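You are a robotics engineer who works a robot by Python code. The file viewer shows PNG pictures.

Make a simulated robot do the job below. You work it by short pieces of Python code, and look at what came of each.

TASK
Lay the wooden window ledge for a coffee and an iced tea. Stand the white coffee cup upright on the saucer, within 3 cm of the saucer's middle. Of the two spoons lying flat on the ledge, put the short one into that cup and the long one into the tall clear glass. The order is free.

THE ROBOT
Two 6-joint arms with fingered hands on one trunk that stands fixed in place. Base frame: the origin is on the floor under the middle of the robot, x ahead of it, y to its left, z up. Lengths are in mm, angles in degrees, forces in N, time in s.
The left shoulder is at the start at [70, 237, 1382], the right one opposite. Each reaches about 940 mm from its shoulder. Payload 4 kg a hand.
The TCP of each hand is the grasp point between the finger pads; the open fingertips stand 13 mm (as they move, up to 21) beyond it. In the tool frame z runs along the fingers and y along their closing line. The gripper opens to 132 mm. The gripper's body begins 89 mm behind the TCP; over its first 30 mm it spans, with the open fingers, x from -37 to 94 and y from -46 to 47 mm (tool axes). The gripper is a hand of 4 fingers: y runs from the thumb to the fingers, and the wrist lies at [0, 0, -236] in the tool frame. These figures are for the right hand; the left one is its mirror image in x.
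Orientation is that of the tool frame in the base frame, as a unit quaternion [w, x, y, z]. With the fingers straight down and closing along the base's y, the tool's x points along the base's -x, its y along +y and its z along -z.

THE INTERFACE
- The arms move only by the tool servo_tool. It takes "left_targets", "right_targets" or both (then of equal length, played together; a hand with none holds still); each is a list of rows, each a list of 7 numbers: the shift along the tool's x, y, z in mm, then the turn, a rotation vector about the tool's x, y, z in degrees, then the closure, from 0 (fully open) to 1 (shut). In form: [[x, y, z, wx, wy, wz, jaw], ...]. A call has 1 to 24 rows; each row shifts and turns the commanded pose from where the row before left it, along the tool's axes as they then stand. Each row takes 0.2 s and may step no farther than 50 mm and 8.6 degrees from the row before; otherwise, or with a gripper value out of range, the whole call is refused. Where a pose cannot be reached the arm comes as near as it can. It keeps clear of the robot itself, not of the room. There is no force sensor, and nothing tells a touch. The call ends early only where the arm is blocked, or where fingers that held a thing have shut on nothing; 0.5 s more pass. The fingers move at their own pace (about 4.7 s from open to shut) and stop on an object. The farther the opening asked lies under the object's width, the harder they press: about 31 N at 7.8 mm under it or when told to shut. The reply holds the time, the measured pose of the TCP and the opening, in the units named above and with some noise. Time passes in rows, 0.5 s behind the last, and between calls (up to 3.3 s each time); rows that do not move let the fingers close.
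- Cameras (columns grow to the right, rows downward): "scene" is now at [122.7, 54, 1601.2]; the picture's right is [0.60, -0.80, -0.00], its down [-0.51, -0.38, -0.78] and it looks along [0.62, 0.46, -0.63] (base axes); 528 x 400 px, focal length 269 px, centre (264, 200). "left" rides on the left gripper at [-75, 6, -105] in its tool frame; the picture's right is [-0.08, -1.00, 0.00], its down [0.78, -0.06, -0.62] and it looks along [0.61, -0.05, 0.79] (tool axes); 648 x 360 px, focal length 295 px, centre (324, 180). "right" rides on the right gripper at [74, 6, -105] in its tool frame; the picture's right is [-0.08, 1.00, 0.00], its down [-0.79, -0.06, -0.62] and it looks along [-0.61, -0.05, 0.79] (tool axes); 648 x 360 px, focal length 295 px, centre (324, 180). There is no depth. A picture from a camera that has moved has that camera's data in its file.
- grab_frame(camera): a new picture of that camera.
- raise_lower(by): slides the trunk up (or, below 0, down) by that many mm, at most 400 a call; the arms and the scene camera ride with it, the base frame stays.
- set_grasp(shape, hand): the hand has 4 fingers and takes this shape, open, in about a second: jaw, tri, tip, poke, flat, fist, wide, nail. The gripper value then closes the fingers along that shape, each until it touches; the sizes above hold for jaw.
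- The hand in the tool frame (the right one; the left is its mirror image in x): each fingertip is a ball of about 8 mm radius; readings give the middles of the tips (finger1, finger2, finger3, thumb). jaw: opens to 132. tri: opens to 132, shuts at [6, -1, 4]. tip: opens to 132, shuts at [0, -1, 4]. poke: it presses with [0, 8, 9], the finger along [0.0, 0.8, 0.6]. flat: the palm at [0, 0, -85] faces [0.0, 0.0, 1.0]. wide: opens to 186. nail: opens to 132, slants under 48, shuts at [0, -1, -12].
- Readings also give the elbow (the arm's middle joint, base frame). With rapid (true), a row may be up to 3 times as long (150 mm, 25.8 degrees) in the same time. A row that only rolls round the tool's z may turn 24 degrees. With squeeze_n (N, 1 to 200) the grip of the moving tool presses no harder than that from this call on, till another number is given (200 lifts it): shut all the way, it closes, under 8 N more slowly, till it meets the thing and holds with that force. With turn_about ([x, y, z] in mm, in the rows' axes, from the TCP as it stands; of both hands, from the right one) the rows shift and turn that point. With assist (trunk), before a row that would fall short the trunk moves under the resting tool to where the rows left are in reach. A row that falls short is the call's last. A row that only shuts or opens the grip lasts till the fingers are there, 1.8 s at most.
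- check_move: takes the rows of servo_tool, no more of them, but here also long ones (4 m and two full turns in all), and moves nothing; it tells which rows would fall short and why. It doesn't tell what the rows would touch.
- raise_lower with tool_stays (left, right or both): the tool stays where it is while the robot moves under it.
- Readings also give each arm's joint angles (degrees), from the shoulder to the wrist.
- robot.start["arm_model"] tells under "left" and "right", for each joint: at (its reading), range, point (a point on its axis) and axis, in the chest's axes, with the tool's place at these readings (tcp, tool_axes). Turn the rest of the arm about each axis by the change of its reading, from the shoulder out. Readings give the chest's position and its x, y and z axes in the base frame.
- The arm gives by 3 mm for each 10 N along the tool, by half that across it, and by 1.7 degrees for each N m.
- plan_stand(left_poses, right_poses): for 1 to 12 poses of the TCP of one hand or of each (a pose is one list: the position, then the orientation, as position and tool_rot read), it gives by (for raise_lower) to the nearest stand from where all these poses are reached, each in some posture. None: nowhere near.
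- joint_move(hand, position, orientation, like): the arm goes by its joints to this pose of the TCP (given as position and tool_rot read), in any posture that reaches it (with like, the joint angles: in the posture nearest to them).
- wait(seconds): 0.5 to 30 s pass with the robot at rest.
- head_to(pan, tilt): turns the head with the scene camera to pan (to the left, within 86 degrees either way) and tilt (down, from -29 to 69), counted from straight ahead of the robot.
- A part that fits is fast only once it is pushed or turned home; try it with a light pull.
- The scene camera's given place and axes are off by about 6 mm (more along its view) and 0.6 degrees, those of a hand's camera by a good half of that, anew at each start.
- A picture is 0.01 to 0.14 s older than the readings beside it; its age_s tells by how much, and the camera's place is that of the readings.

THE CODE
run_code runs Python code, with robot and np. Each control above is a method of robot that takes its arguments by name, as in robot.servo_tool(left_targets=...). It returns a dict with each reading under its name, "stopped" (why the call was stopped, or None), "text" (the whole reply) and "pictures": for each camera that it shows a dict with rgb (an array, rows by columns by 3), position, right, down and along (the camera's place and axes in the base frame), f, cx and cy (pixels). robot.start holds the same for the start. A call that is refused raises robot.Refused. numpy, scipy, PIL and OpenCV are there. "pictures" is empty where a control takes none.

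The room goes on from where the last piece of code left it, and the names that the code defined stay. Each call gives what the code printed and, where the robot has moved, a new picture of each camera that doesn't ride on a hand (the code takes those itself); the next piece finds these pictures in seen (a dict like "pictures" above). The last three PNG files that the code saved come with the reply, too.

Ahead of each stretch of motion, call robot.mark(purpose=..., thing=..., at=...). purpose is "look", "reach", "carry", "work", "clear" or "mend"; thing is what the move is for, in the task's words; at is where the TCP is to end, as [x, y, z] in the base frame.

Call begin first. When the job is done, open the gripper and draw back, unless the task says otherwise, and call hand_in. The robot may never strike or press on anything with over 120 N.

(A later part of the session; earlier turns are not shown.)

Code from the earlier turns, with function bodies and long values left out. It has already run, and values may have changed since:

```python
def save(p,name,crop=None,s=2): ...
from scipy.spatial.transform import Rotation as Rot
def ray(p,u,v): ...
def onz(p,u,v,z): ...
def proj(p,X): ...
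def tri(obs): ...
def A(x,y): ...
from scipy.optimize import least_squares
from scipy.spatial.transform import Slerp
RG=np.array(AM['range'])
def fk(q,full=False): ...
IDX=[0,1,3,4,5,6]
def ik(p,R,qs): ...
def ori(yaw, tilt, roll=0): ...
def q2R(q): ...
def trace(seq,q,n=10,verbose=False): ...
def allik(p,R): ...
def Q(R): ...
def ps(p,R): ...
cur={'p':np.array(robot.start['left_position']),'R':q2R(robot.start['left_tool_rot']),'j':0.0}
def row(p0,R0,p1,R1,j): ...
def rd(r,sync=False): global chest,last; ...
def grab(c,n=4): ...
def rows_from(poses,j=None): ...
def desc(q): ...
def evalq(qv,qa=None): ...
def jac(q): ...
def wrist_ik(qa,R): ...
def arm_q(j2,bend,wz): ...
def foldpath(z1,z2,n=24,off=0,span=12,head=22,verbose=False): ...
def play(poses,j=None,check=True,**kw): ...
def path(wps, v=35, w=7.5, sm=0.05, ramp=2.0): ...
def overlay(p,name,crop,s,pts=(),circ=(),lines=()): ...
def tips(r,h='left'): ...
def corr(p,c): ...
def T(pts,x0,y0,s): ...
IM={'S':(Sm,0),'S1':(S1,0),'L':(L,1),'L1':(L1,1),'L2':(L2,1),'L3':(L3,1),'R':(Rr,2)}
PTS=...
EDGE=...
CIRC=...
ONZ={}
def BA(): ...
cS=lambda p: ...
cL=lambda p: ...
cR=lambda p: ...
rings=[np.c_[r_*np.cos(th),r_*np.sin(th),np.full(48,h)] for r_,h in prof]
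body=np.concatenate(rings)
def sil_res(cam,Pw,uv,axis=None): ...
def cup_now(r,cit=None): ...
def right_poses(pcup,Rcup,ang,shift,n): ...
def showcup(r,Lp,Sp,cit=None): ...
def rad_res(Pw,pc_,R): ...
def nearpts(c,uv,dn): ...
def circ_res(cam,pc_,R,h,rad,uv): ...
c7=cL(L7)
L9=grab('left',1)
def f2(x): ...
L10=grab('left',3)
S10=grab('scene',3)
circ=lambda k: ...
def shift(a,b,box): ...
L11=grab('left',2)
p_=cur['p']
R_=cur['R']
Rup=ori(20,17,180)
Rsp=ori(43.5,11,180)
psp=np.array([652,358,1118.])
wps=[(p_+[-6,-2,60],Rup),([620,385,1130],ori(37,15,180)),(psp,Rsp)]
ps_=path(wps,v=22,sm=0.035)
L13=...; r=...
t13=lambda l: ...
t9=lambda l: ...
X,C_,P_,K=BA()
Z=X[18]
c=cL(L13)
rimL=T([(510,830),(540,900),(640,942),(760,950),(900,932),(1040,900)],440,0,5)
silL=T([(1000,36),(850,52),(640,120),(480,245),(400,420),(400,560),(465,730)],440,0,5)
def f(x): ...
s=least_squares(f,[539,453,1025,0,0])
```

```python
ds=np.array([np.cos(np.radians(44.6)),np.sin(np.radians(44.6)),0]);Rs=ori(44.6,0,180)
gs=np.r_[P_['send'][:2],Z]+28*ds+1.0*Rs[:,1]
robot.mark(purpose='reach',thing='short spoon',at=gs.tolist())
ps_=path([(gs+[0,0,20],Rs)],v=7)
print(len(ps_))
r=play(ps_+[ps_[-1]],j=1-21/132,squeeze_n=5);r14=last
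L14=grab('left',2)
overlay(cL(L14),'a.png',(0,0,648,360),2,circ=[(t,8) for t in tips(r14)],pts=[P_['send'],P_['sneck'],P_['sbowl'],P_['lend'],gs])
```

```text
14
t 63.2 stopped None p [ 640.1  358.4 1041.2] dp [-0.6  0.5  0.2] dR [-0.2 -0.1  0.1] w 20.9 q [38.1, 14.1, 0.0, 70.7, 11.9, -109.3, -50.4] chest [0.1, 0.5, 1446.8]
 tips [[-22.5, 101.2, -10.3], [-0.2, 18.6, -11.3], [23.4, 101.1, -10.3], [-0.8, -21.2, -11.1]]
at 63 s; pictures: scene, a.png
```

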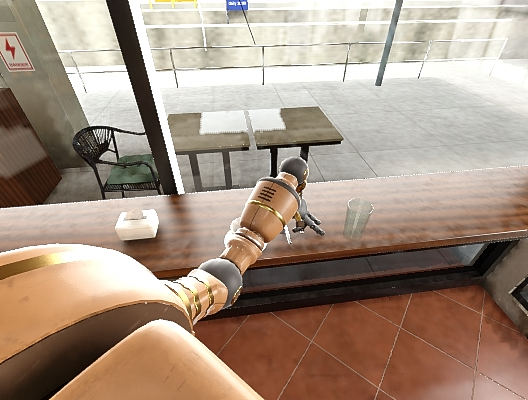

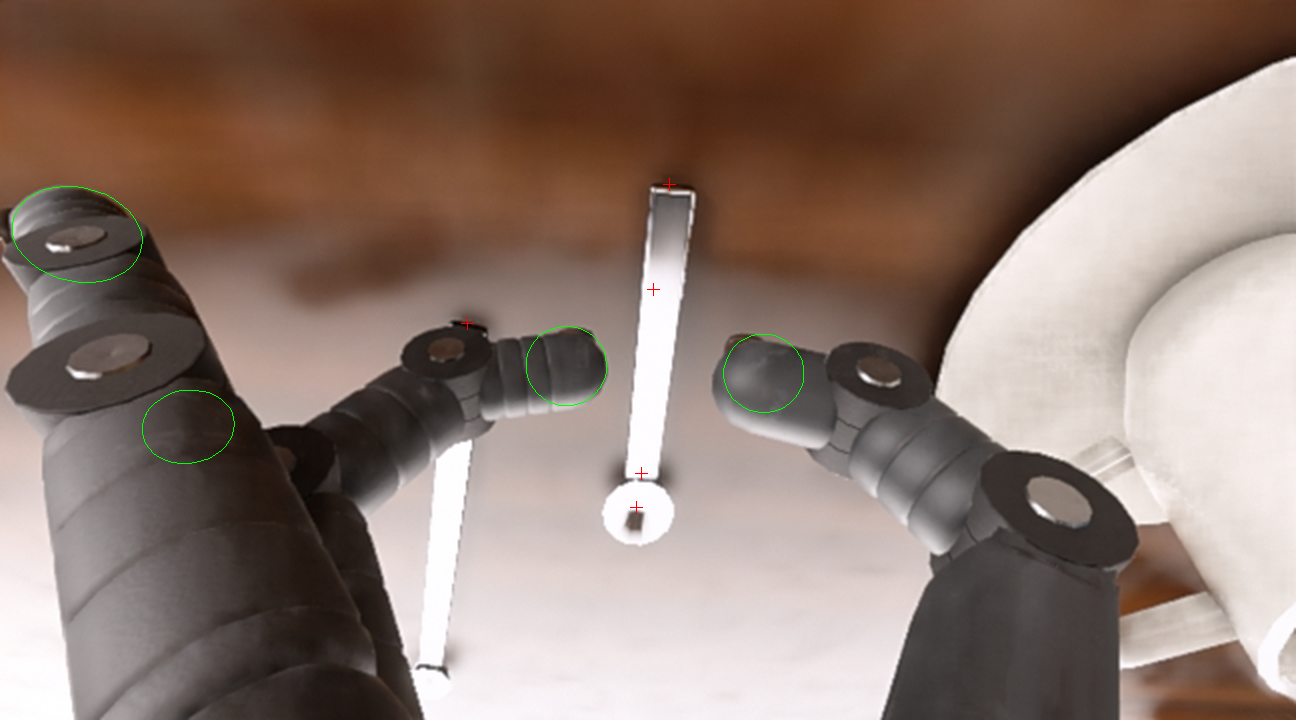

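```python
c=cL(L14);e_=onz(c,673/2,190/2,Z+4.5);n_=onz(c,641/2,479/2,Z+7)
pt=np.array(r14['left_position']);Rt=q2R(r14['left_tool_rot']);print(Rt.T@(e_-pt),Rt.T@(n_-pt))
print(tri([(c,673/2,190/2),(cL(L13),*t13([(648,8)])[0])]),tri([(c,641/2,479/2),(cL(L13),*t13([(573,656)])[0]),(cL(L9),*t9([(868,385)])[0])]))
g=e_+28*(n_-e_)/np.linalg.norm(n_-e_)+0.6*Rs[:,1];g[2]=Z-2.0;print(g)
r=play(path([(g,Rs)],v=7));r15=last
L15=grab('left',2);save(L15,'a.png',(180,100,480,330),4)
```

```text
[-27.19   -1.168  15.722] [61.884 -0.478 13.09 ]
(array([ 618.072,  336.513, 1034.808]), [array([-1.4, -0.3]), array([1.1, 0.3])]) (array([ 683.224,  401.58 , 1027.696]), [array([ 0.3, -1.3]), array([1. , 0.5]), array([-0.9,  1.6])])
[ 640.445  359.155 1019.015]
t 64.9 stopped None p [ 638.4  360.6 1018.6] dp [-2.   1.4 -0.4] dR [-0.1 -0.   0.1] w 20.9 q [37.1, 14.0, 0.0, 68.6, 11.7, -106.2, -50.8] chest [0.1, 0.2, 1446.8]
 tips [[-22.5, 101.2, -10.3], [-0.2, 18.6, -11.3], [23.4, 101.1, -10.3], [-0.8, -21.2, -11.1]]
at 65 s; pictures: scene, a.png
```

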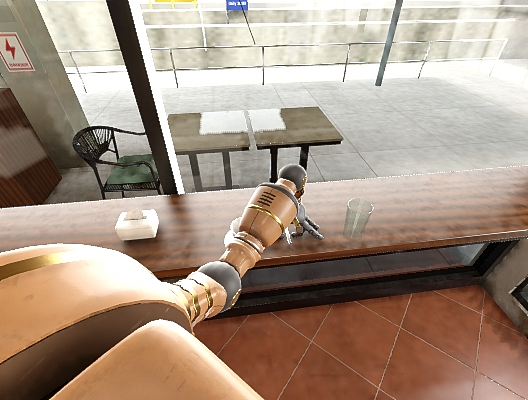

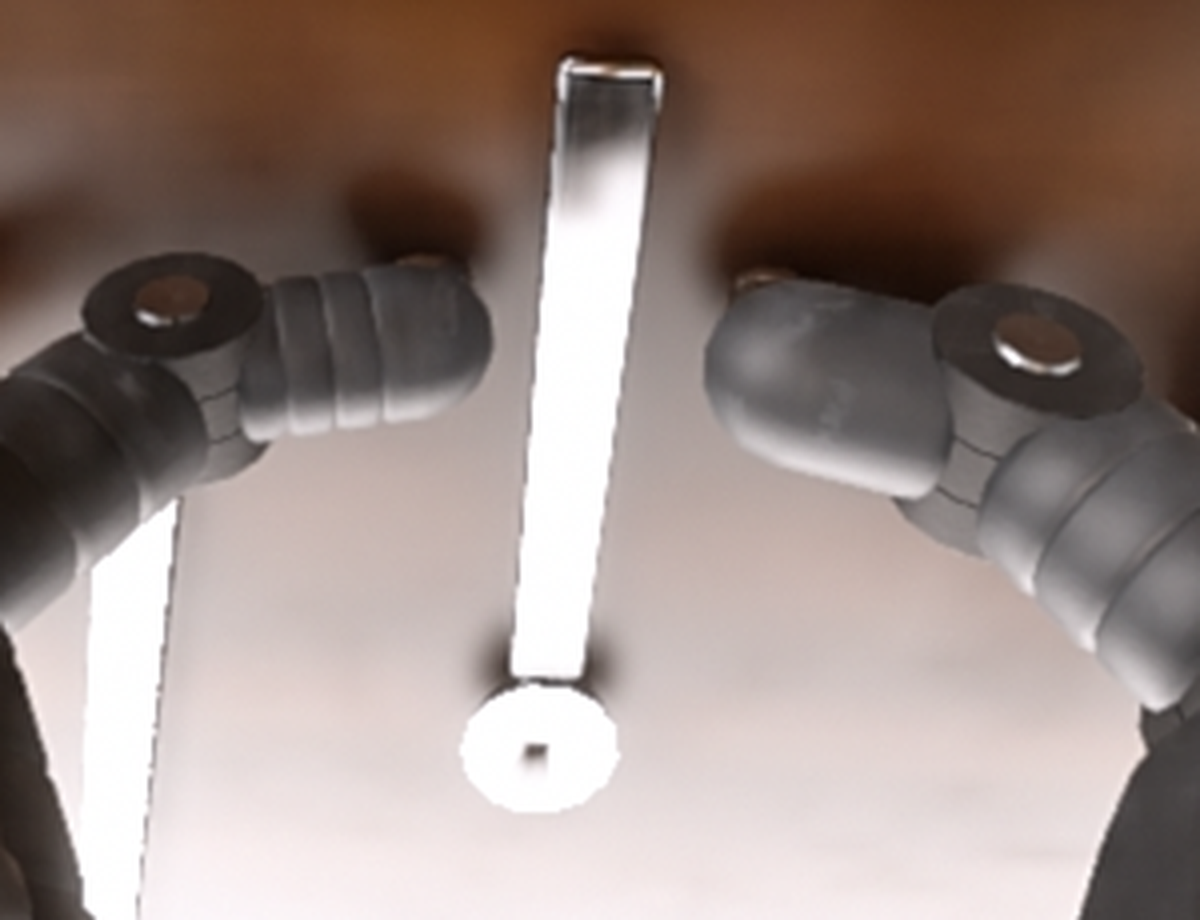

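```python
r=play([(cur['p']+1.5*Rs[:,1]+[0,0,-2],Rs)]);r16=last
L16=grab('left',2);save(L16,'a.png',(180,100,480,330),4);print(shift(L15,L16,(305,105,360,140)),shift(L15,L16,(285,260,345,310)))
```

```text
t 65.3 stopped None p [ 639.1  357.9 1017.8] dp [-2.4 -0.2  0.8] dR [-0.1  0.1  0.1] w 20.9 q [37.1, 13.8, 0.0, 68.5, 11.5, -106.0, -50.7] chest [0.0, 0.2, 1446.8]
 tips [[-22.5, 101.2, -10.3], [-0.2, 18.6, -11.3], [22.9, 100.5, -10.8], [0.1, -20.6, -12.6]]
(array([3.75, 3.  ]), 0.86) (array([2.5, 2.5]), 0.99)
at 65 s; pictures: scene, a.png
```

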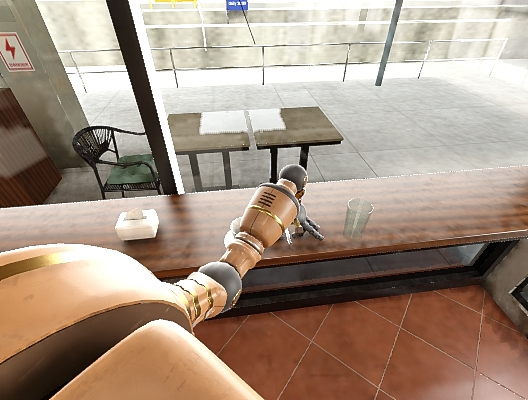

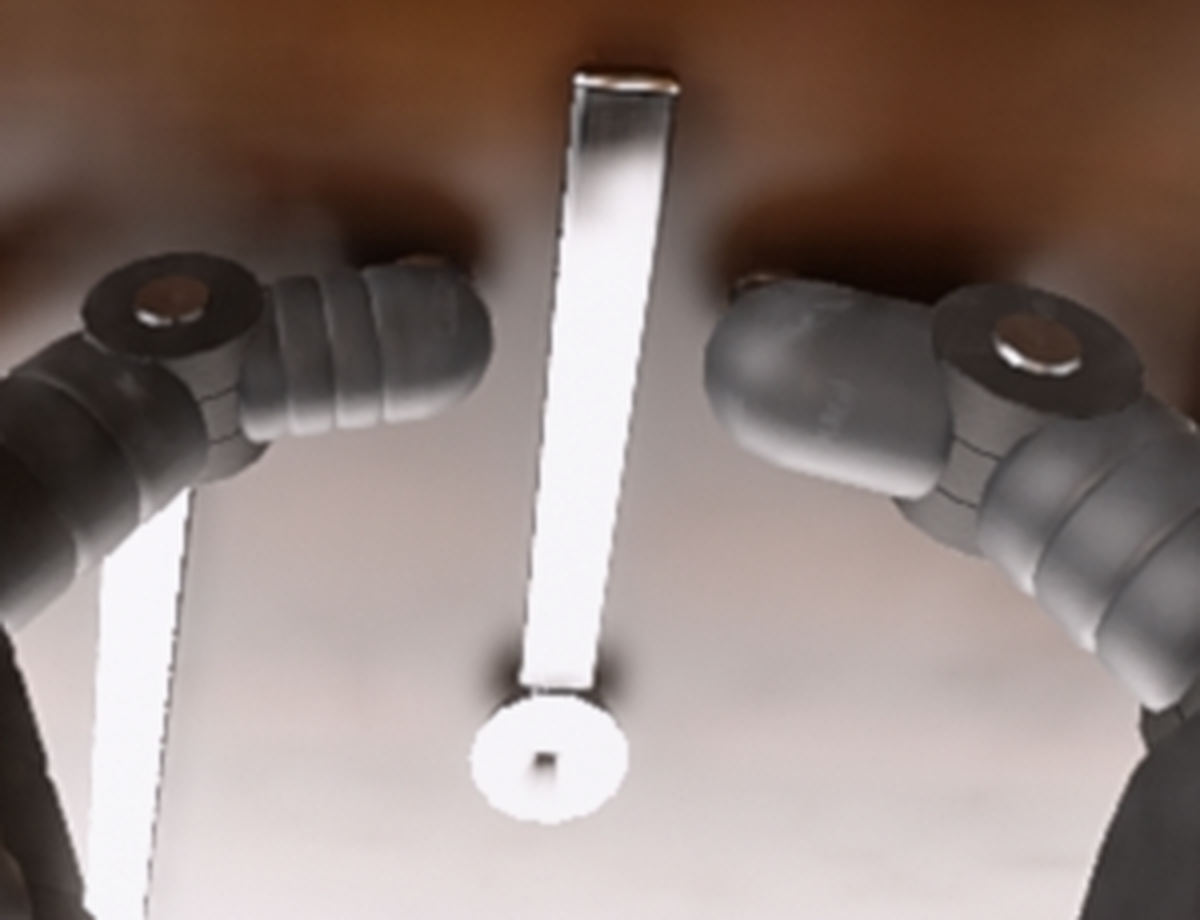

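```python
r=play([(cur['p'],Rs)],j=1.0,squeeze_n=5);r17=last
L17=grab('left',1);save(L17,'a.png',(180,100,480,330),4)
```

```text
t 66.8 stopped None p [ 640.7  357.5 1019. ] dp [-0.8 -0.6  2. ] dR [-0.5  0.   0.2] w 4.1 q [37.0, 13.9, 0.0, 68.8, 12.1, -105.9, -50.6] chest [0.5, -0.5, 1448.7]
 tips [[-22.7, 96.3, -6.4], [0.0, 7.3, -10.7], [23.5, 96.7, -6.2], [-0.4, -14.1, -12.9]]
at 67 s; pictures: scene, a.png
```

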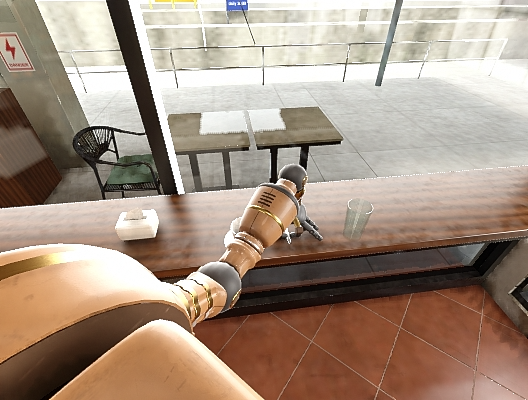

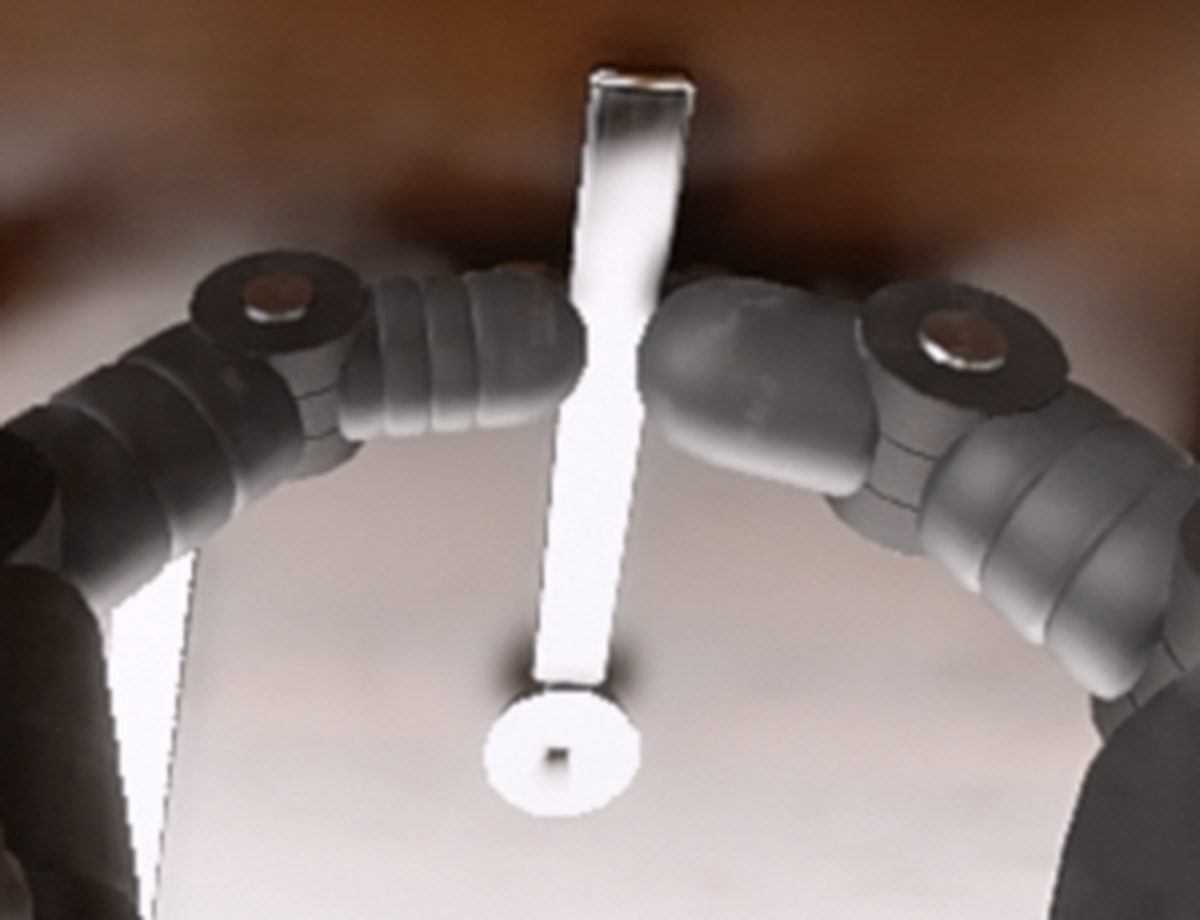

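```python
robot.mark(purpose='carry',thing='short spoon',at=[565,430,1120])
p_=cur['p']
r=play([(p_+[0,0,h],Rs) for h in (5,12,20,28,34)]);r18=last
L18=grab('left',1);save(L18,'a.png');S18=grab('scene',2);save(S18,'b.png',(250,180,340,270),10)
```

```text
t 68.2 stopped None p [ 641.1  358.4 1050.2] dp [-0.4  0.3 -0.8] dR [-0.2 -0.1  0. ] w 3.4 q [38.7, 14.2, 0.0, 71.5, 12.0, -110.5, -50.3] chest [1.0, 0.0, 1448.6]
 tips [[-23.1, 82.0, 0.6], [0.0, 7.3, -10.7], [23.6, 82.6, 1.8], [-0.4, -14.1, -12.9]]
at 68 s; pictures: scene, a.png, b.png
```

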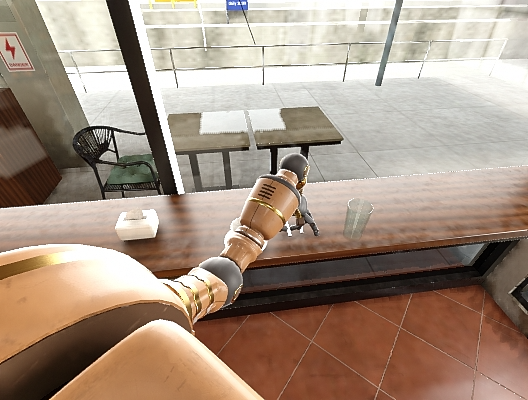

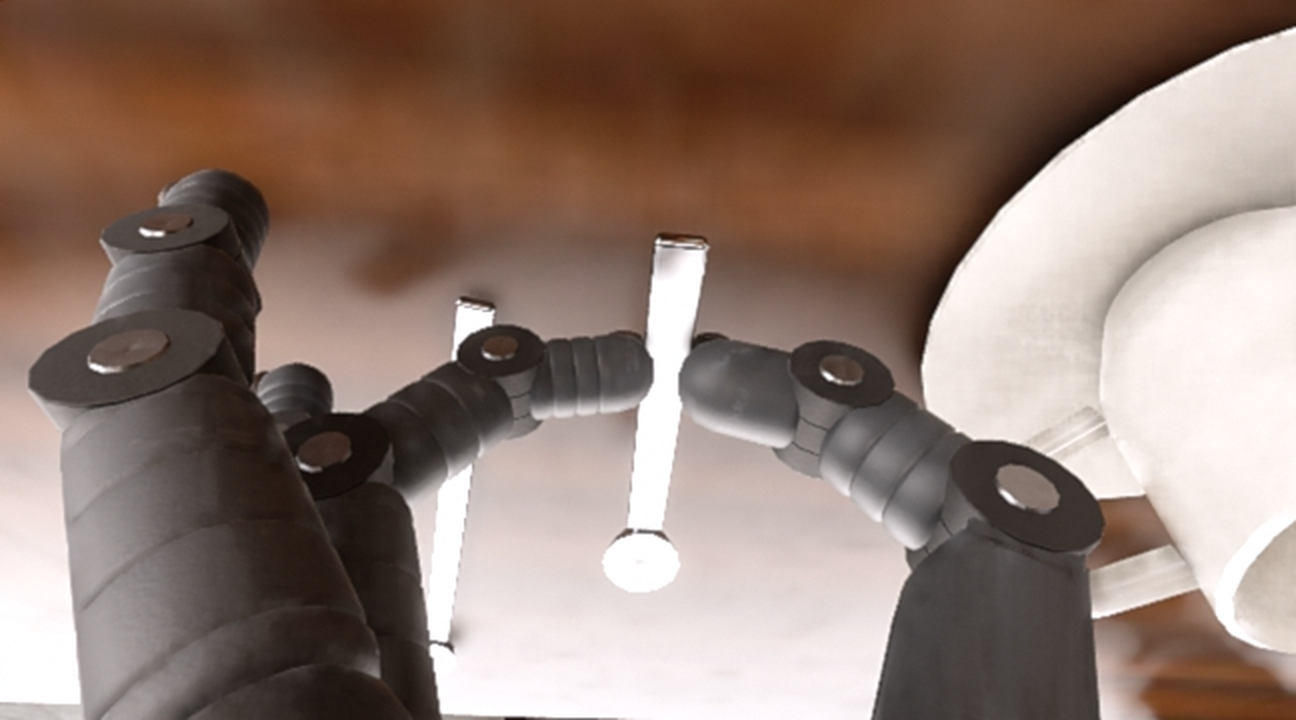

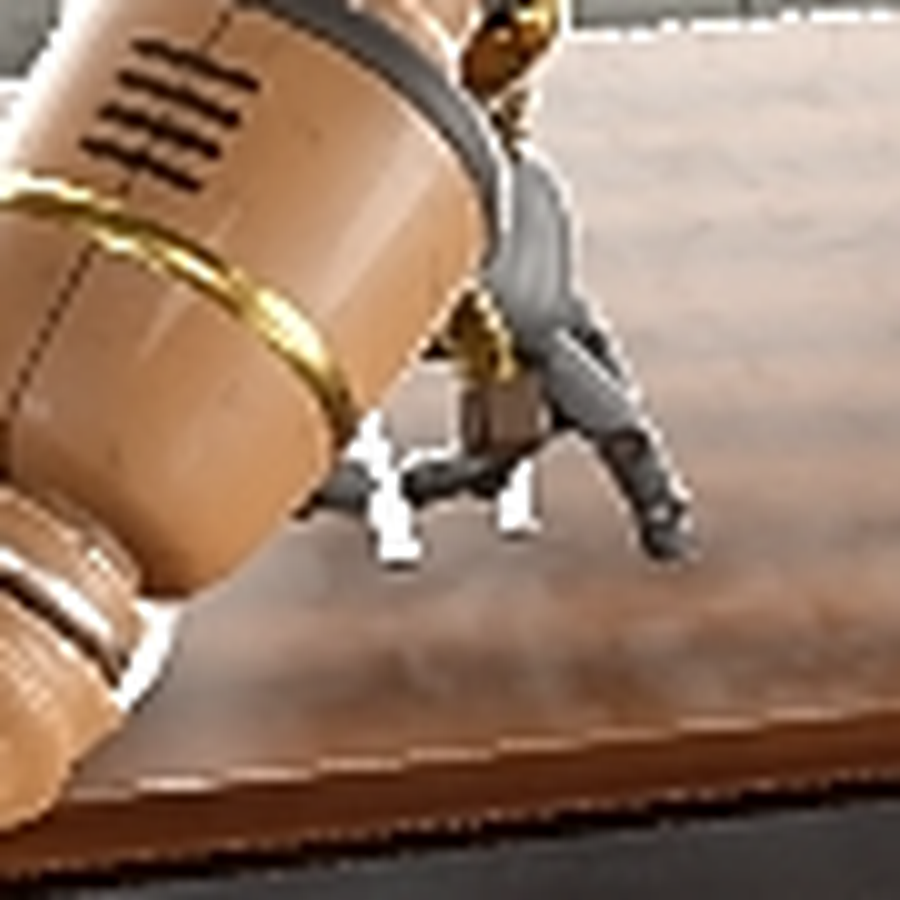

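```python
def spoon_in_hand(Lp,r,uv_end,uv_tip,length):
    c=cL(Lp);pt=np.array(r['left_position']);Rt=q2R(r['left_tool_rot'])
    (o,d1),(_,d2)=ray(c,*uv_end),ray(c,*uv_tip)
    def g(x): return Rt.T@(o+x[0]*d1-pt),Rt.T@(o+x[1]*d2-pt)
    def f(x):
        a,b=g(x);return [np.linalg.norm(a-b)-length,(a+(b-a)*(-a[0])/(b[0]-a[0]))[2]+5.5]
    return g(least_squares(f,[110,200]).x)
e_,tipS=spoon_in_hand(L18,r18,(341,120.5),(320,296),121);print(e_,tipS)
def simq(poses,q=None):
    q=np.array(last['left_joint angles']) if q is None else q;qs=[];em=0
    for p,R in poses:
        q,e=ik(p,R,q);qs.append(q);em=max(em,e)
    qs=np.array(qs);return qs,f"end {np.round(q)} err {em:.1f} margin {np.round(np.minimum(qs-RG[:,0],RG[:,1]-qs).min(0)[IDX])} maxJ2 {qs[:,1].max():.0f} minJ6 {np.abs(qs[:,5]).min():.0f} step {np.abs(np.diff(qs,axis=0)).max():.0f} n {len(poses)}"
cupC=np.array([539,452.5,0]);up=np.array([0,0,1.])
hd=lambda a:np.array([np.cos(np.radians(a)),np.sin(np.radians(a)),0])
for yw in (-105,-95,-85,-75,-60):
    Ri=ori(yw,58);d=hd(yw)
    pa=cupC+[0,0,1118]+4*d-Ri@tipS;pi_=cupC+[0,0,1036]-13*d-Ri@tipS
    sl=Slerp([0,1],Rot.from_matrix([cur['R'],Ri]))
    ps_=path([(np.array([655,375,1165.]),sl(0.55).as_matrix()),(pa+[35,-10,5],sl(0.95).as_matrix()),(pa,Ri),(pi_,Ri)],v=22,w=6)
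    print(yw,np.round(pa),simq(ps_)[1])
```

```text
[-27.518  -2.416  -5.687] [93.479 -2.644 -4.864]
-105 [ 527.  396. 1195.] end [  39.   37.    0.   48.   81. -124.  -20.] err 0.0 margin [104.  38.  38.  74. -14. 123.] maxJ2 40 minJ6 111 step 10 n 18
-95 [ 537.  395. 1195.] end [  32.   41.    0.   56.   90. -115.  -11.] err 0.0 margin [ 98.  38.  44.  67.  -8. 123.] maxJ2 43 minJ6 111 step 10 n 18
-85 [ 547.  395. 1195.] end [  25.   44.    0.   64.   98. -104.   -2.] err 0.0 margin [ 91.  38.  50.  62.  -3. 123.] maxJ2 47 minJ6 104 step 9 n 19
-75 [ 556.  397. 1195.] end [ 18.  48.   0.  71. 103. -92.   5.] err 0.0 margin [ 84.  38.  56.  58.  -0. 123.] maxJ2 51 minJ6 91 step 9 n 20
-60 [ 570.  404. 1195.] end [  6.  55.   0.  82. 109. -71.  15.] err 0.0 margin [ 72.  38.  56.  53.   2. 123.] maxJ2 59 minJ6 71 step 8 n 22
at 68 s; pictures: none, as the robot has not moved
```

```python
yw=-62;Ri=ori(yw,58);d=hd(yw)
pa=cupC+[0,0,1118]+4*d-Ri@tipS;pi_=cupC+[0,0,1036]-13*d-Ri@tipS
sl=Slerp([0,1],Rot.from_matrix([cur['R'],Ri]))
ps_=path([(np.array([655,372,1165.]),sl(0.55).as_matrix()),(pa+[35,-10,7],sl(0.93).as_matrix()),(pa,Ri)],v=22,w=6)
for p,R in ps_[::2]:
    t_=p+R@tipS;print(np.round(p),np.round(t_),round(np.linalg.norm((t_-cupC)[:2])))
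print(simq(ps_)[1])
robot.mark(purpose='carry',thing='short spoon',at=pi_.tolist())
r=play(ps_);r19=last
L19=grab('left',2);S19=grab('scene',2)
rim=circ([539,453,1096,43])
overlay(cL(L19),'a.png',(0,0,648,360),2,pts=rim[::2]);overlay(cS(S19),'b.png',(170,140,340,280),7,pts=rim[::4])
```

```text
[ 642.  359. 1055.] [ 705.  428. 1059.] 168
[ 645.  361. 1077.] [ 699.  438. 1071.] 160
[ 648.  365. 1104.] [ 690.  446. 1086.] 151
[ 651.  368. 1130.] [ 680.  452. 1100.] 141
[ 653.  371. 1156.] [ 669.  453. 1114.] 130
[ 643.  377. 1173.] [ 646.  454. 1120.] 107
[ 626.  384. 1186.] [ 617.  453. 1123.] 78
[ 606.  391. 1197.] [ 587.  449. 1126.] 48
[ 575.  401. 1196.] [ 549.  449. 1120.] 10
end [ 11.  59.   0.  88. 111. -74.  24.] err 0.0 margin [ 77.  38.  56.  53.   1. 123.] maxJ2 59 minJ6 74 step 8 n 18
t 73.0 stopped None p [ 566.2  402.2 1193.5] dp [-2.2 -0.6 -1.2] dR [ 0.2  0.1 -0.1] w 3.9 q [10.5, 59.8, 0.0, 88.8, 111.8, -73.6, 23.7] chest [1.0, 0.0, 1448.6]
 tips [[-23.1, 82.0, 0.6], [0.0, 7.3, -10.7], [23.6, 82.6, 1.8], [-0.4, -14.1, -12.9]]
at 73 s; pictures: scene, a.png, b.png
```

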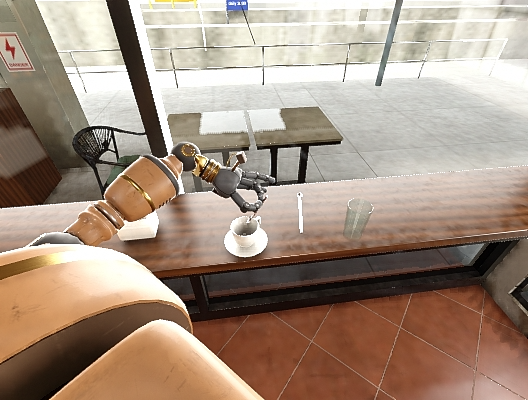

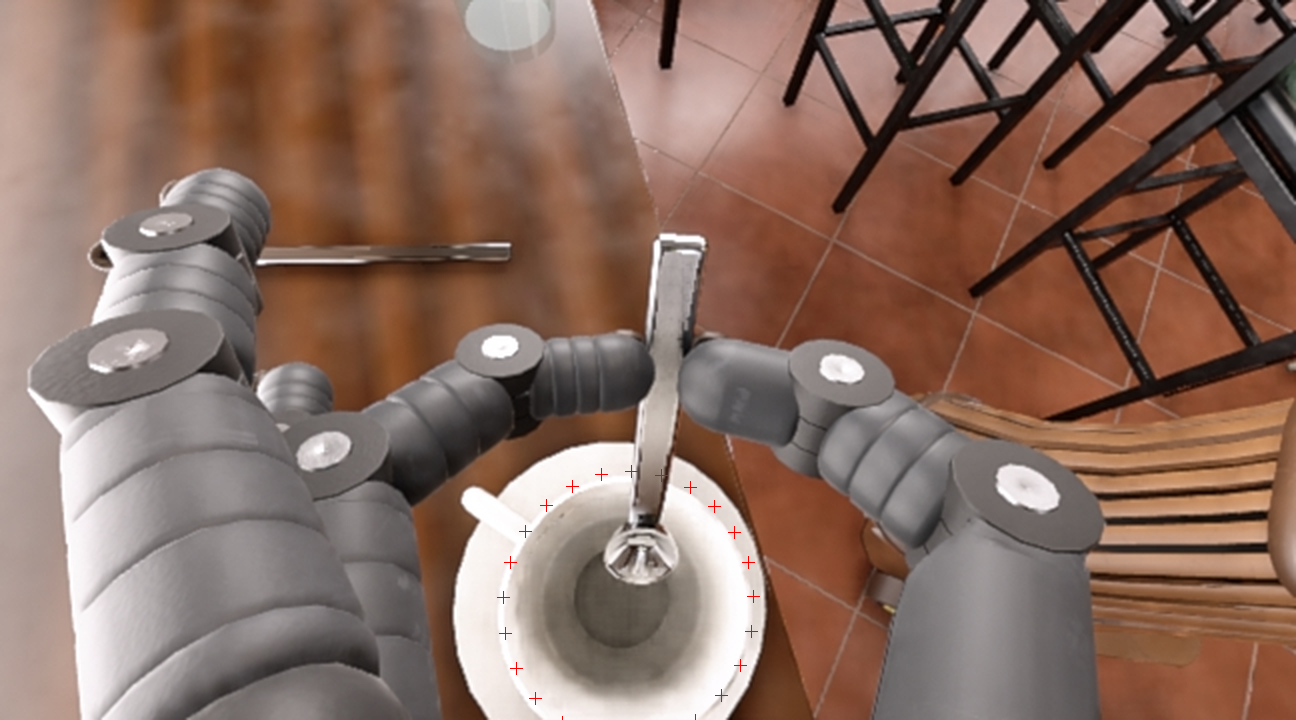

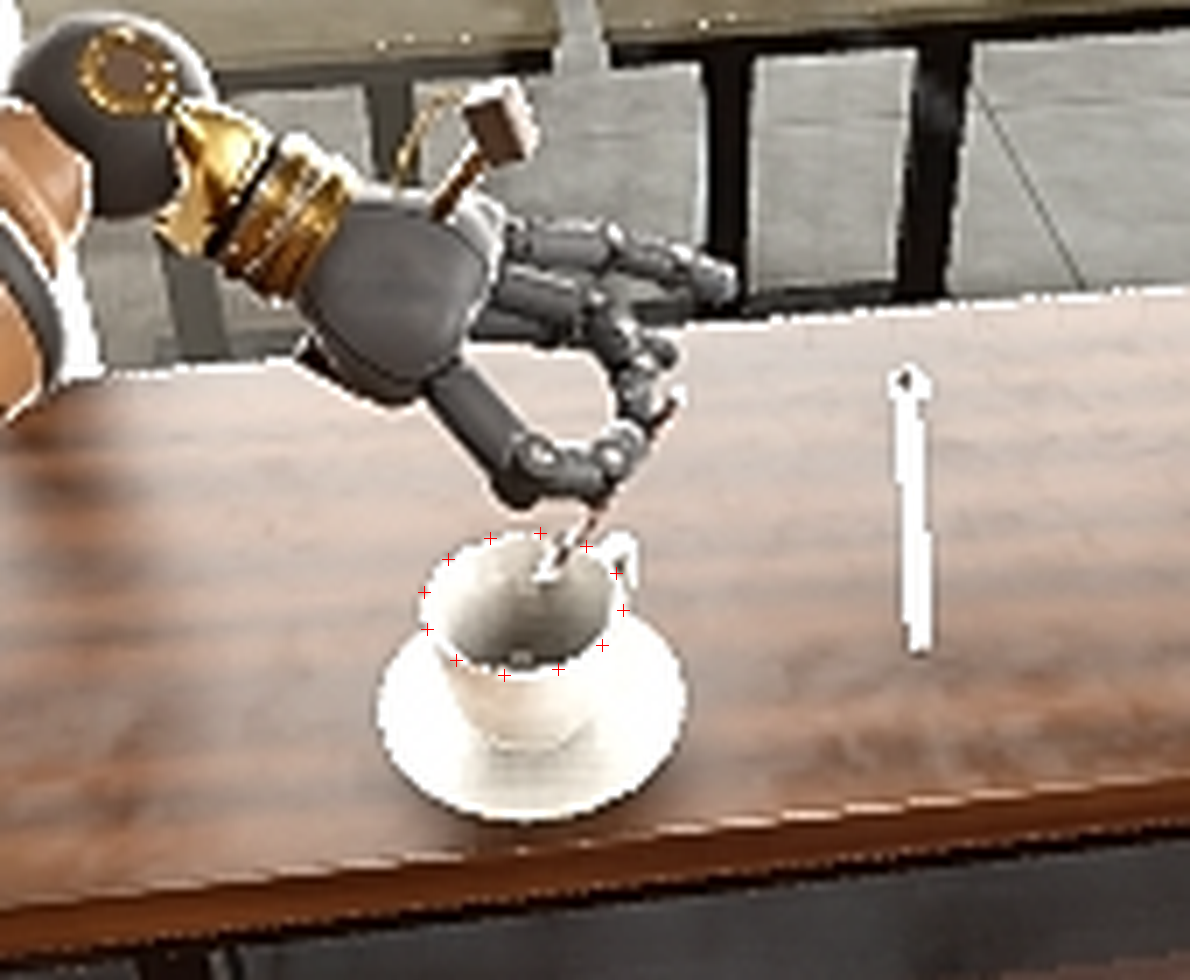

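```python
c=cL(L19)
pts=np.array([onz(c,u/2,v/2,1095.5) for u,v in [(498,610),(515,545),(560,497),(628,477),(700,500),(752,605),(730,680),(520,682)]])
s=least_squares(lambda x:np.linalg.norm(pts[:,:2]-x[:2],axis=1)-x[2],[539,453,43]);print('rim',s.x);cupC=np.r_[s.x[:2],0]
print('bottom',onz(c,575/2,600/2,1032),onz(c,669/2,600/2,1032))
R7=Rot.from_rotvec([-0.136,0.147,0]).as_matrix();p7=np.array([698.3,439.6,1022.5])
for h in (3,6,9,12):
    o=[]
    for uv in T([(750,462),(810,466),(880,425),(915,375)],170,0,5):
        o_,d_=ray(c7,*uv);t=((p7+h*R7[:,2]-o_)@R7[:,2])/(d_@R7[:,2]);o.append(np.linalg.norm((R7.T@(o_+t*d_-p7))[:2]))
    print(h,np.round(o,1))
e_,tipS=spoon_in_hand(L19,r19,(341,120.5),(320,292),121);print(e_,tipS)
pi_=cupC+[0,0,1036]-12*d-Ri@tipS+[1.5,0.5,0.5]
robot.mark(purpose='carry',thing='short spoon',at=pi_.tolist())
r=play(path([(pi_,Ri)],v=16));r20=last
L20=grab('left',2);S20=grab('scene',2);save(L20,'a.png');save(S20,'b.png',(170,140,340,280),7)
```

```text
rim [539.381 454.72   42.873]
bottom [ 555.921  467.194 1032.   ] [ 519.795  446.51  1032.   ]
3 [23.8 25.  23.8 23.3]
6 [21.8 22.7 21.8 22. ]
9 [19.9 20.5 19.9 20.8]
12 [18.  18.2 18.1 19.8]
[-26.424  -1.653  -6.14 ] [94.54  -2.048 -3.21 ]
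t 75.9 stopped None p [ 561.1  422.2 1113.4] dp [-0.8  2.1 -1.6] dR [ 0.2  0.  -0.2] w 3.9 q [8.5, 53.8, 0.0, 80.2, 108.8, -74.8, 13.4] chest [2.0, -0.1, 1446.7]
 tips [[-23.1, 82.0, 0.6], [0.0, 7.3, -10.7], [23.6, 82.6, 1.8], [-0.4, -14.1, -12.9]]
at 76 s; pictures: scene, a.png, b.png
```

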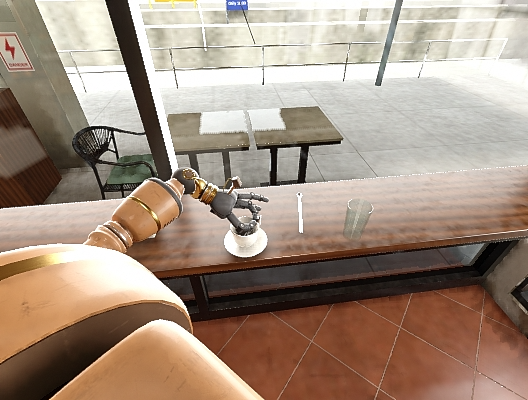

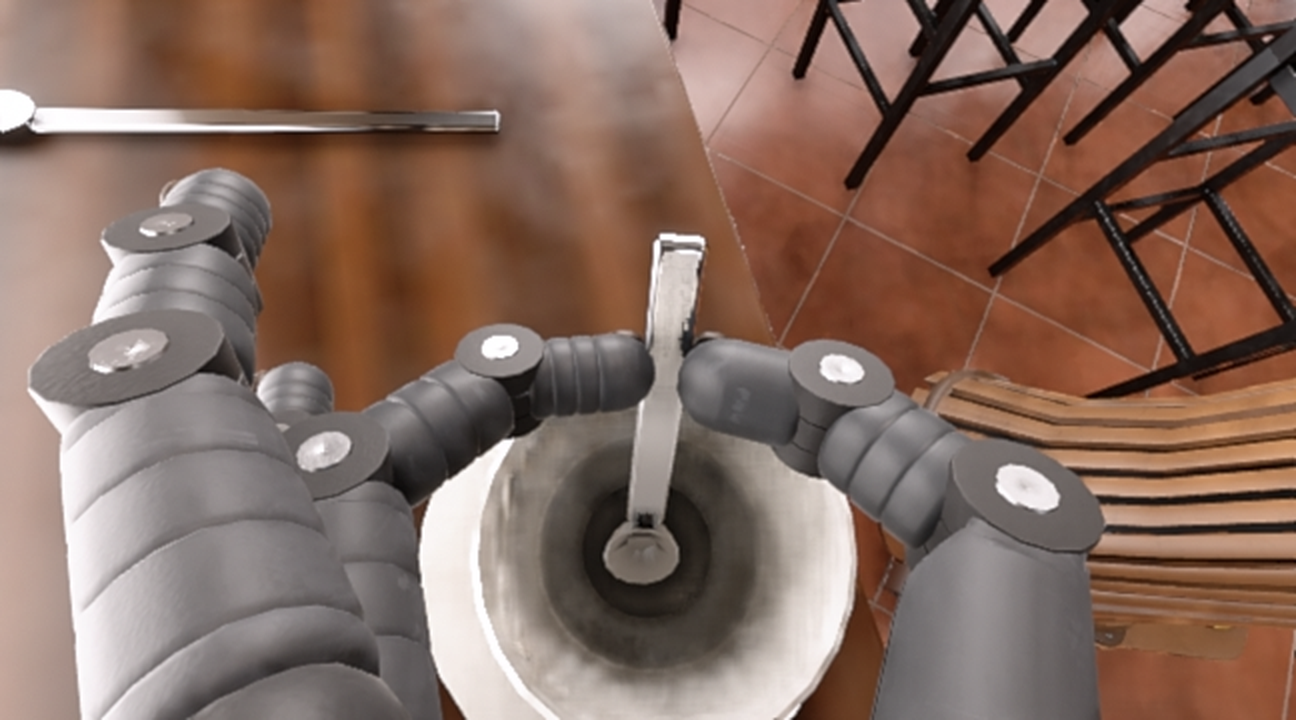

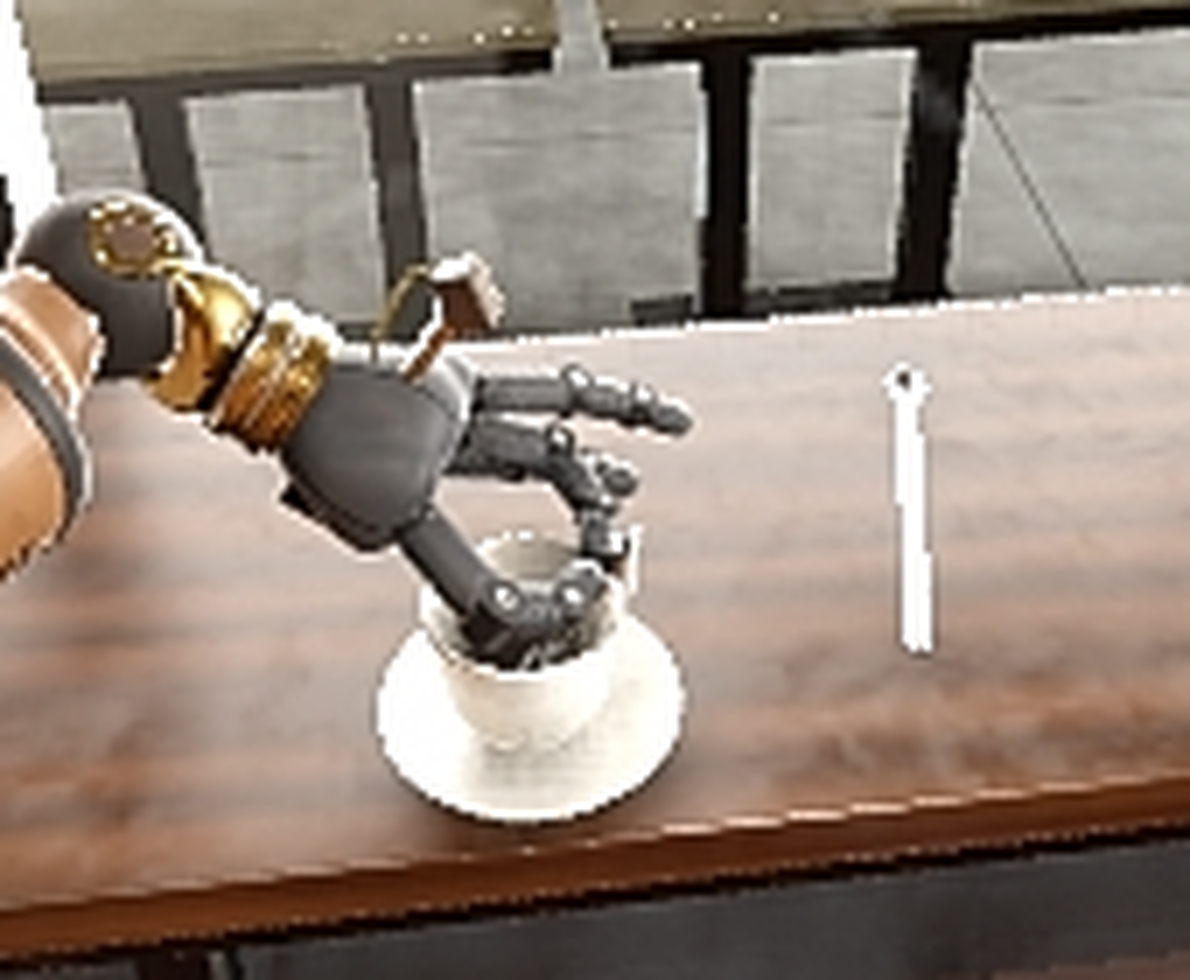

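```python
HP=np.array([[x,y,z] for x in(-23,23) for y,z in[(101,-10),(82,1),(80,-30),(60,-50),(35,-80)]]+[[0,y,z] for y,z in[(20,-11),(42,-15),(60,-42),(-22,-11),(-45,-15),(-62,-42)]]+[[x,y,z] for x in(-30,30) for y in(-36,36) for z in(-95,-130)]+[[-80,6,-110]],float)
def clear(poses,extra=None):
    out={}
    for nm,(cx,cy,top,rad) in {'glass':(772,198,1147,37),'cup':(539,454,1096,43),'handle':(597,449,1088,16),'sp':(566,404,1130,12)}.items():
        m=1e9
        for p,R in poses:
            W=p+(HP if extra is None else np.r_[HP,extra])@R.T
            m=min(m,(np.hypot(np.maximum(np.hypot(W[:,0]-cx,W[:,1]-cy)-rad,0),np.maximum(W[:,2]-top,0))-10).min())
        out[nm]=round(m)
    return out
p_=cur['p']
robot.mark(purpose='clear',thing='short spoon',at=(p_-22*Ri[:,2]+[0,0,42]).tolist())
r=play([(p_,Ri)],j=1-26/132)
dl=hd(33.1);Rl=ori(33.1,0,180);gl=np.r_[P_['lend'][:2],Z]+57*dl+1.5*Rl[:,1]
sl=Slerp([0,1],Rot.from_matrix([Ri,Rl]))
w1=p_-18*Ri[:,2]+[0,0,12];w2=p_-20*Ri[:,2]+[0,0,48]
ps_=path([(w1,Ri),(w2,Ri),([660,395,1150],sl(0.5).as_matrix()),(gl+[-6,6,65],sl(0.97).as_matrix()),(gl+[0,0,16],Rl)],v=22,w=7,sm=0.03)
print(simq(ps_)[1],clear(ps_[3:]))
L21=grab('left',2);save(L21,'a.png')
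```

```text
t 77.2 stopped None p [ 561.4  421.2 1113.3] dp [-0.5  1.1 -1.7] dR [ 0.3  0.1 -0.2] w 25.2 q [8.5, 53.8, 0.0, 80.1, 108.8, -74.9, 13.3] chest [1.0, 0.3, 1446.5]
 tips [[-23.3, 101.6, -12.5], [-0.6, 21.0, -11.6], [22.2, 102.2, -12.1], [0.4, -23.4, -13.7]]
end [ 60.  11.   0.  31.   5. -91. -66.] err 0.0 margin [ 73.  34.  29.  49.   3. 106.] maxJ2 60 minJ6 74 step 9 n 21 {'glass': 21, 'cup': 56, 'handle': 53, 'sp': 22}
at 77 s; pictures: scene, a.png
```

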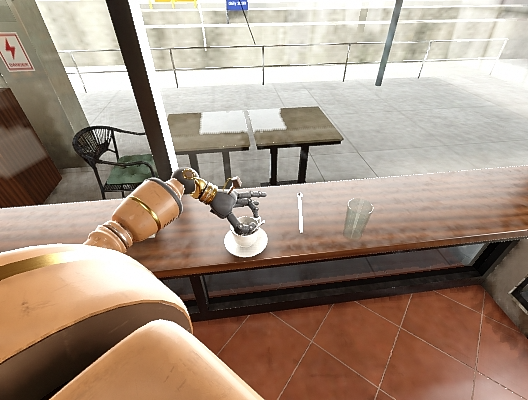

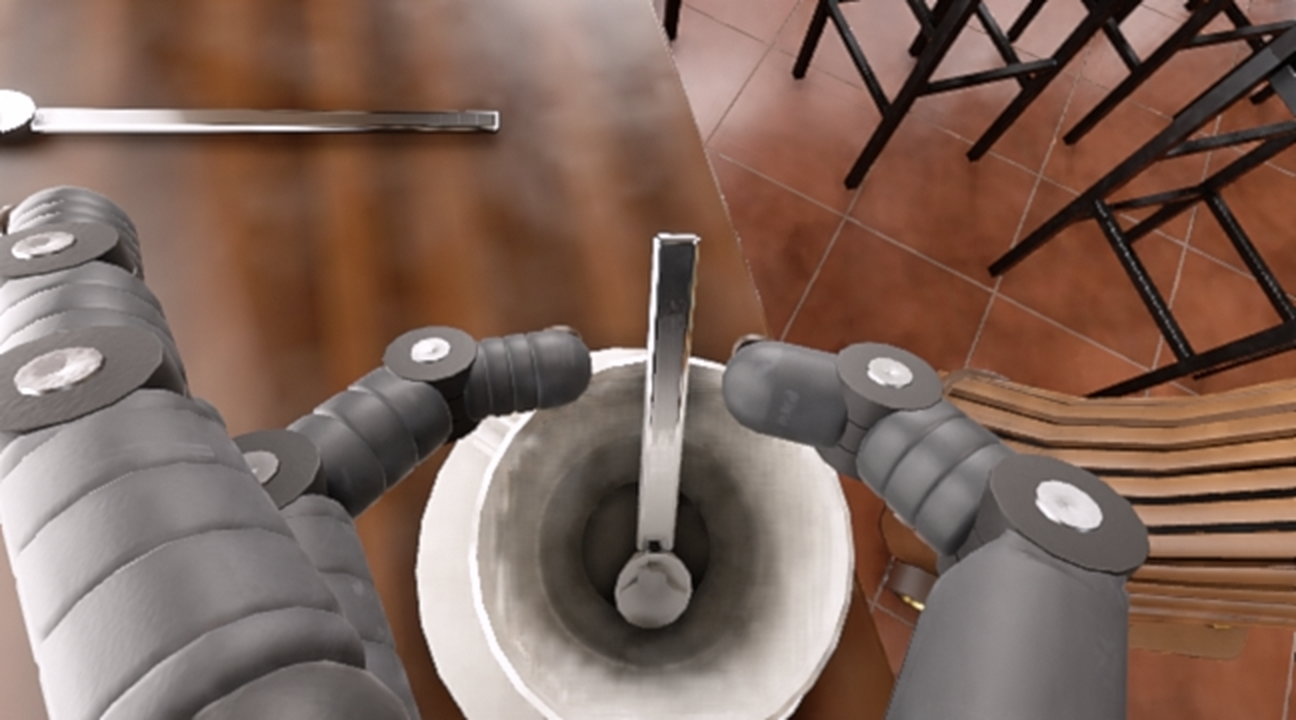

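```python
robot.mark(purpose='reach',thing='long spoon',at=gl.tolist())
r=play(ps_,j=[1-26/132]*10+[1-21/132]*(len(ps_)-10));r22=last
L22=grab('left',2);S22=grab('scene',2)
overlay(cL(L22),'a.png',(0,0,648,360),2,pts=[P_['lend'],P_['lbowl'],P_['lend']+57*dl]);save(S22,'b.png',(200,130,400,280),6)
```

```text
t 81.9 stopped None p [ 725.   364.6 1033.3] dp [-3.3  1.6 -3.7] dR [-0.2 -0.2  0.2] w 20.7 q [59.0, 11.1, 0.0, 32.0, 5.9, -91.6, -66.5] chest [0.8, 0.1, 1446.5]
 tips [[-23.2, 102.8, -12.3], [0.6, 19.1, -11.2], [22.2, 102.2, -12.1], [-0.1, -19.9, -13.5]]
at 82 s; pictures: scene, a.png, b.png
```

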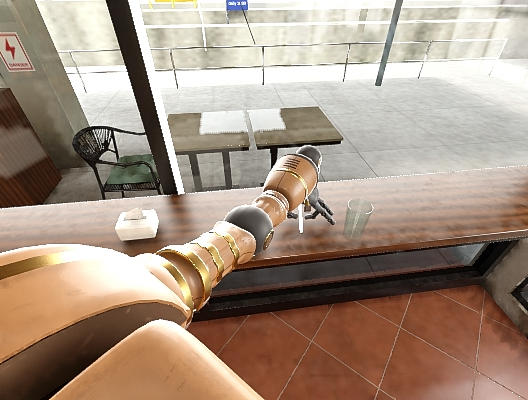

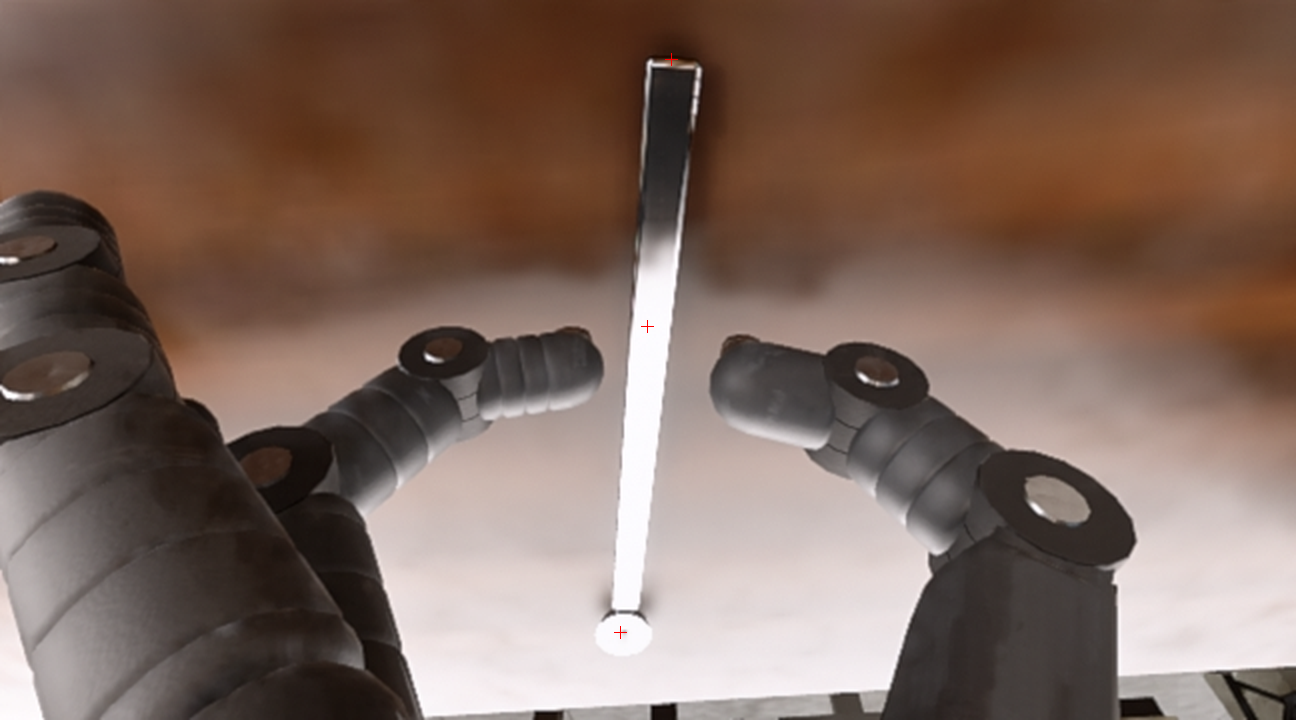

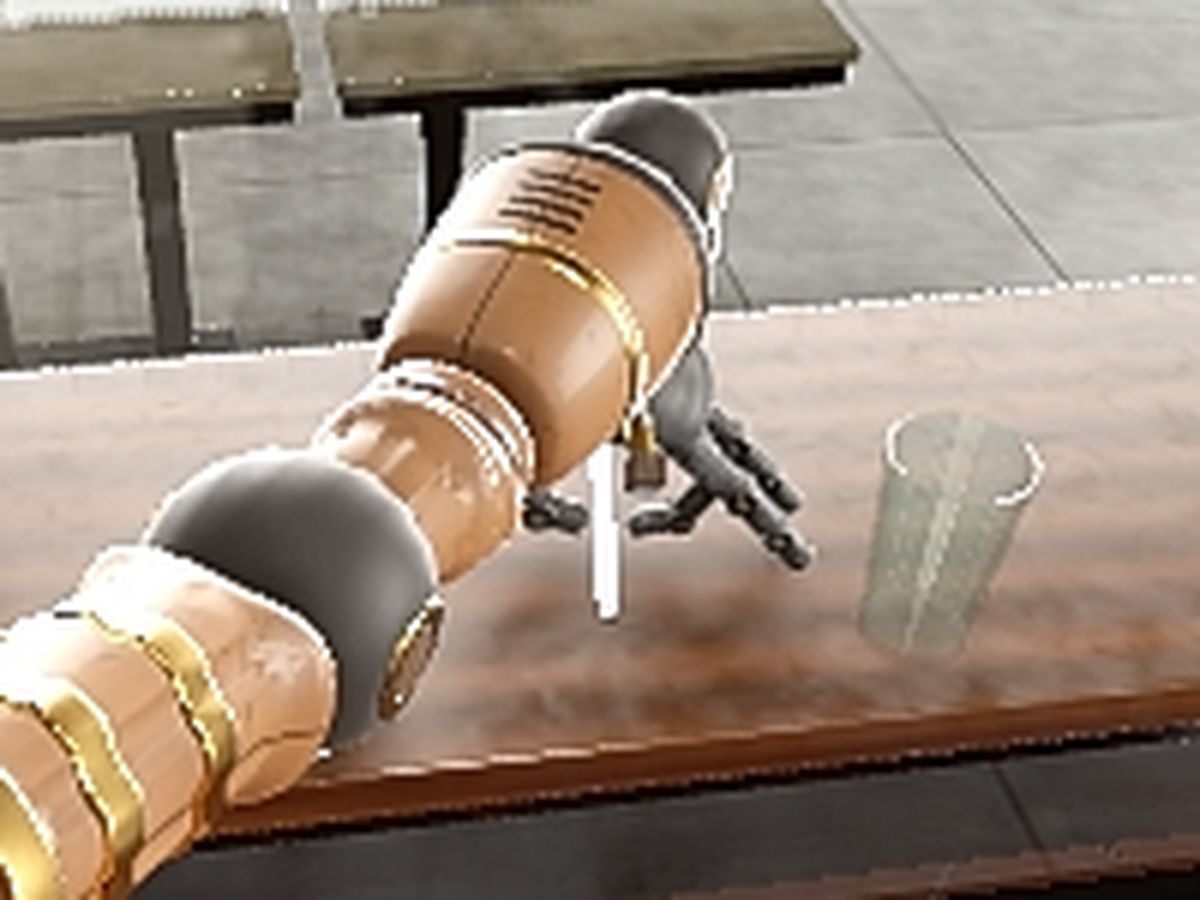

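```python
g=cur['p']+2.0*Rl[:,1]+2*dl;g[2]=1019
r=play(path([(g,Rl)],v=7));r23=last
L23=grab('left',2);save(L23,'a.png',(180,100,480,330),4)
```

```text
t 83.3 stopped None p [ 730.1  362.2 1017.9] dp [-1.  -0.2 -1.1] dR [-0.3 -0.2  0.1] w 20.7 q [62.1, 10.7, 0.0, 23.3, 5.2, -85.9, -66.9] chest [0.8, 0.2, 1446.5]
 tips [[-23.2, 102.8, -12.3], [0.6, 17.9, -10.4], [22.2, 102.2, -12.1], [-0.1, -19.9, -13.5]]
at 83 s; pictures: scene, a.png
```

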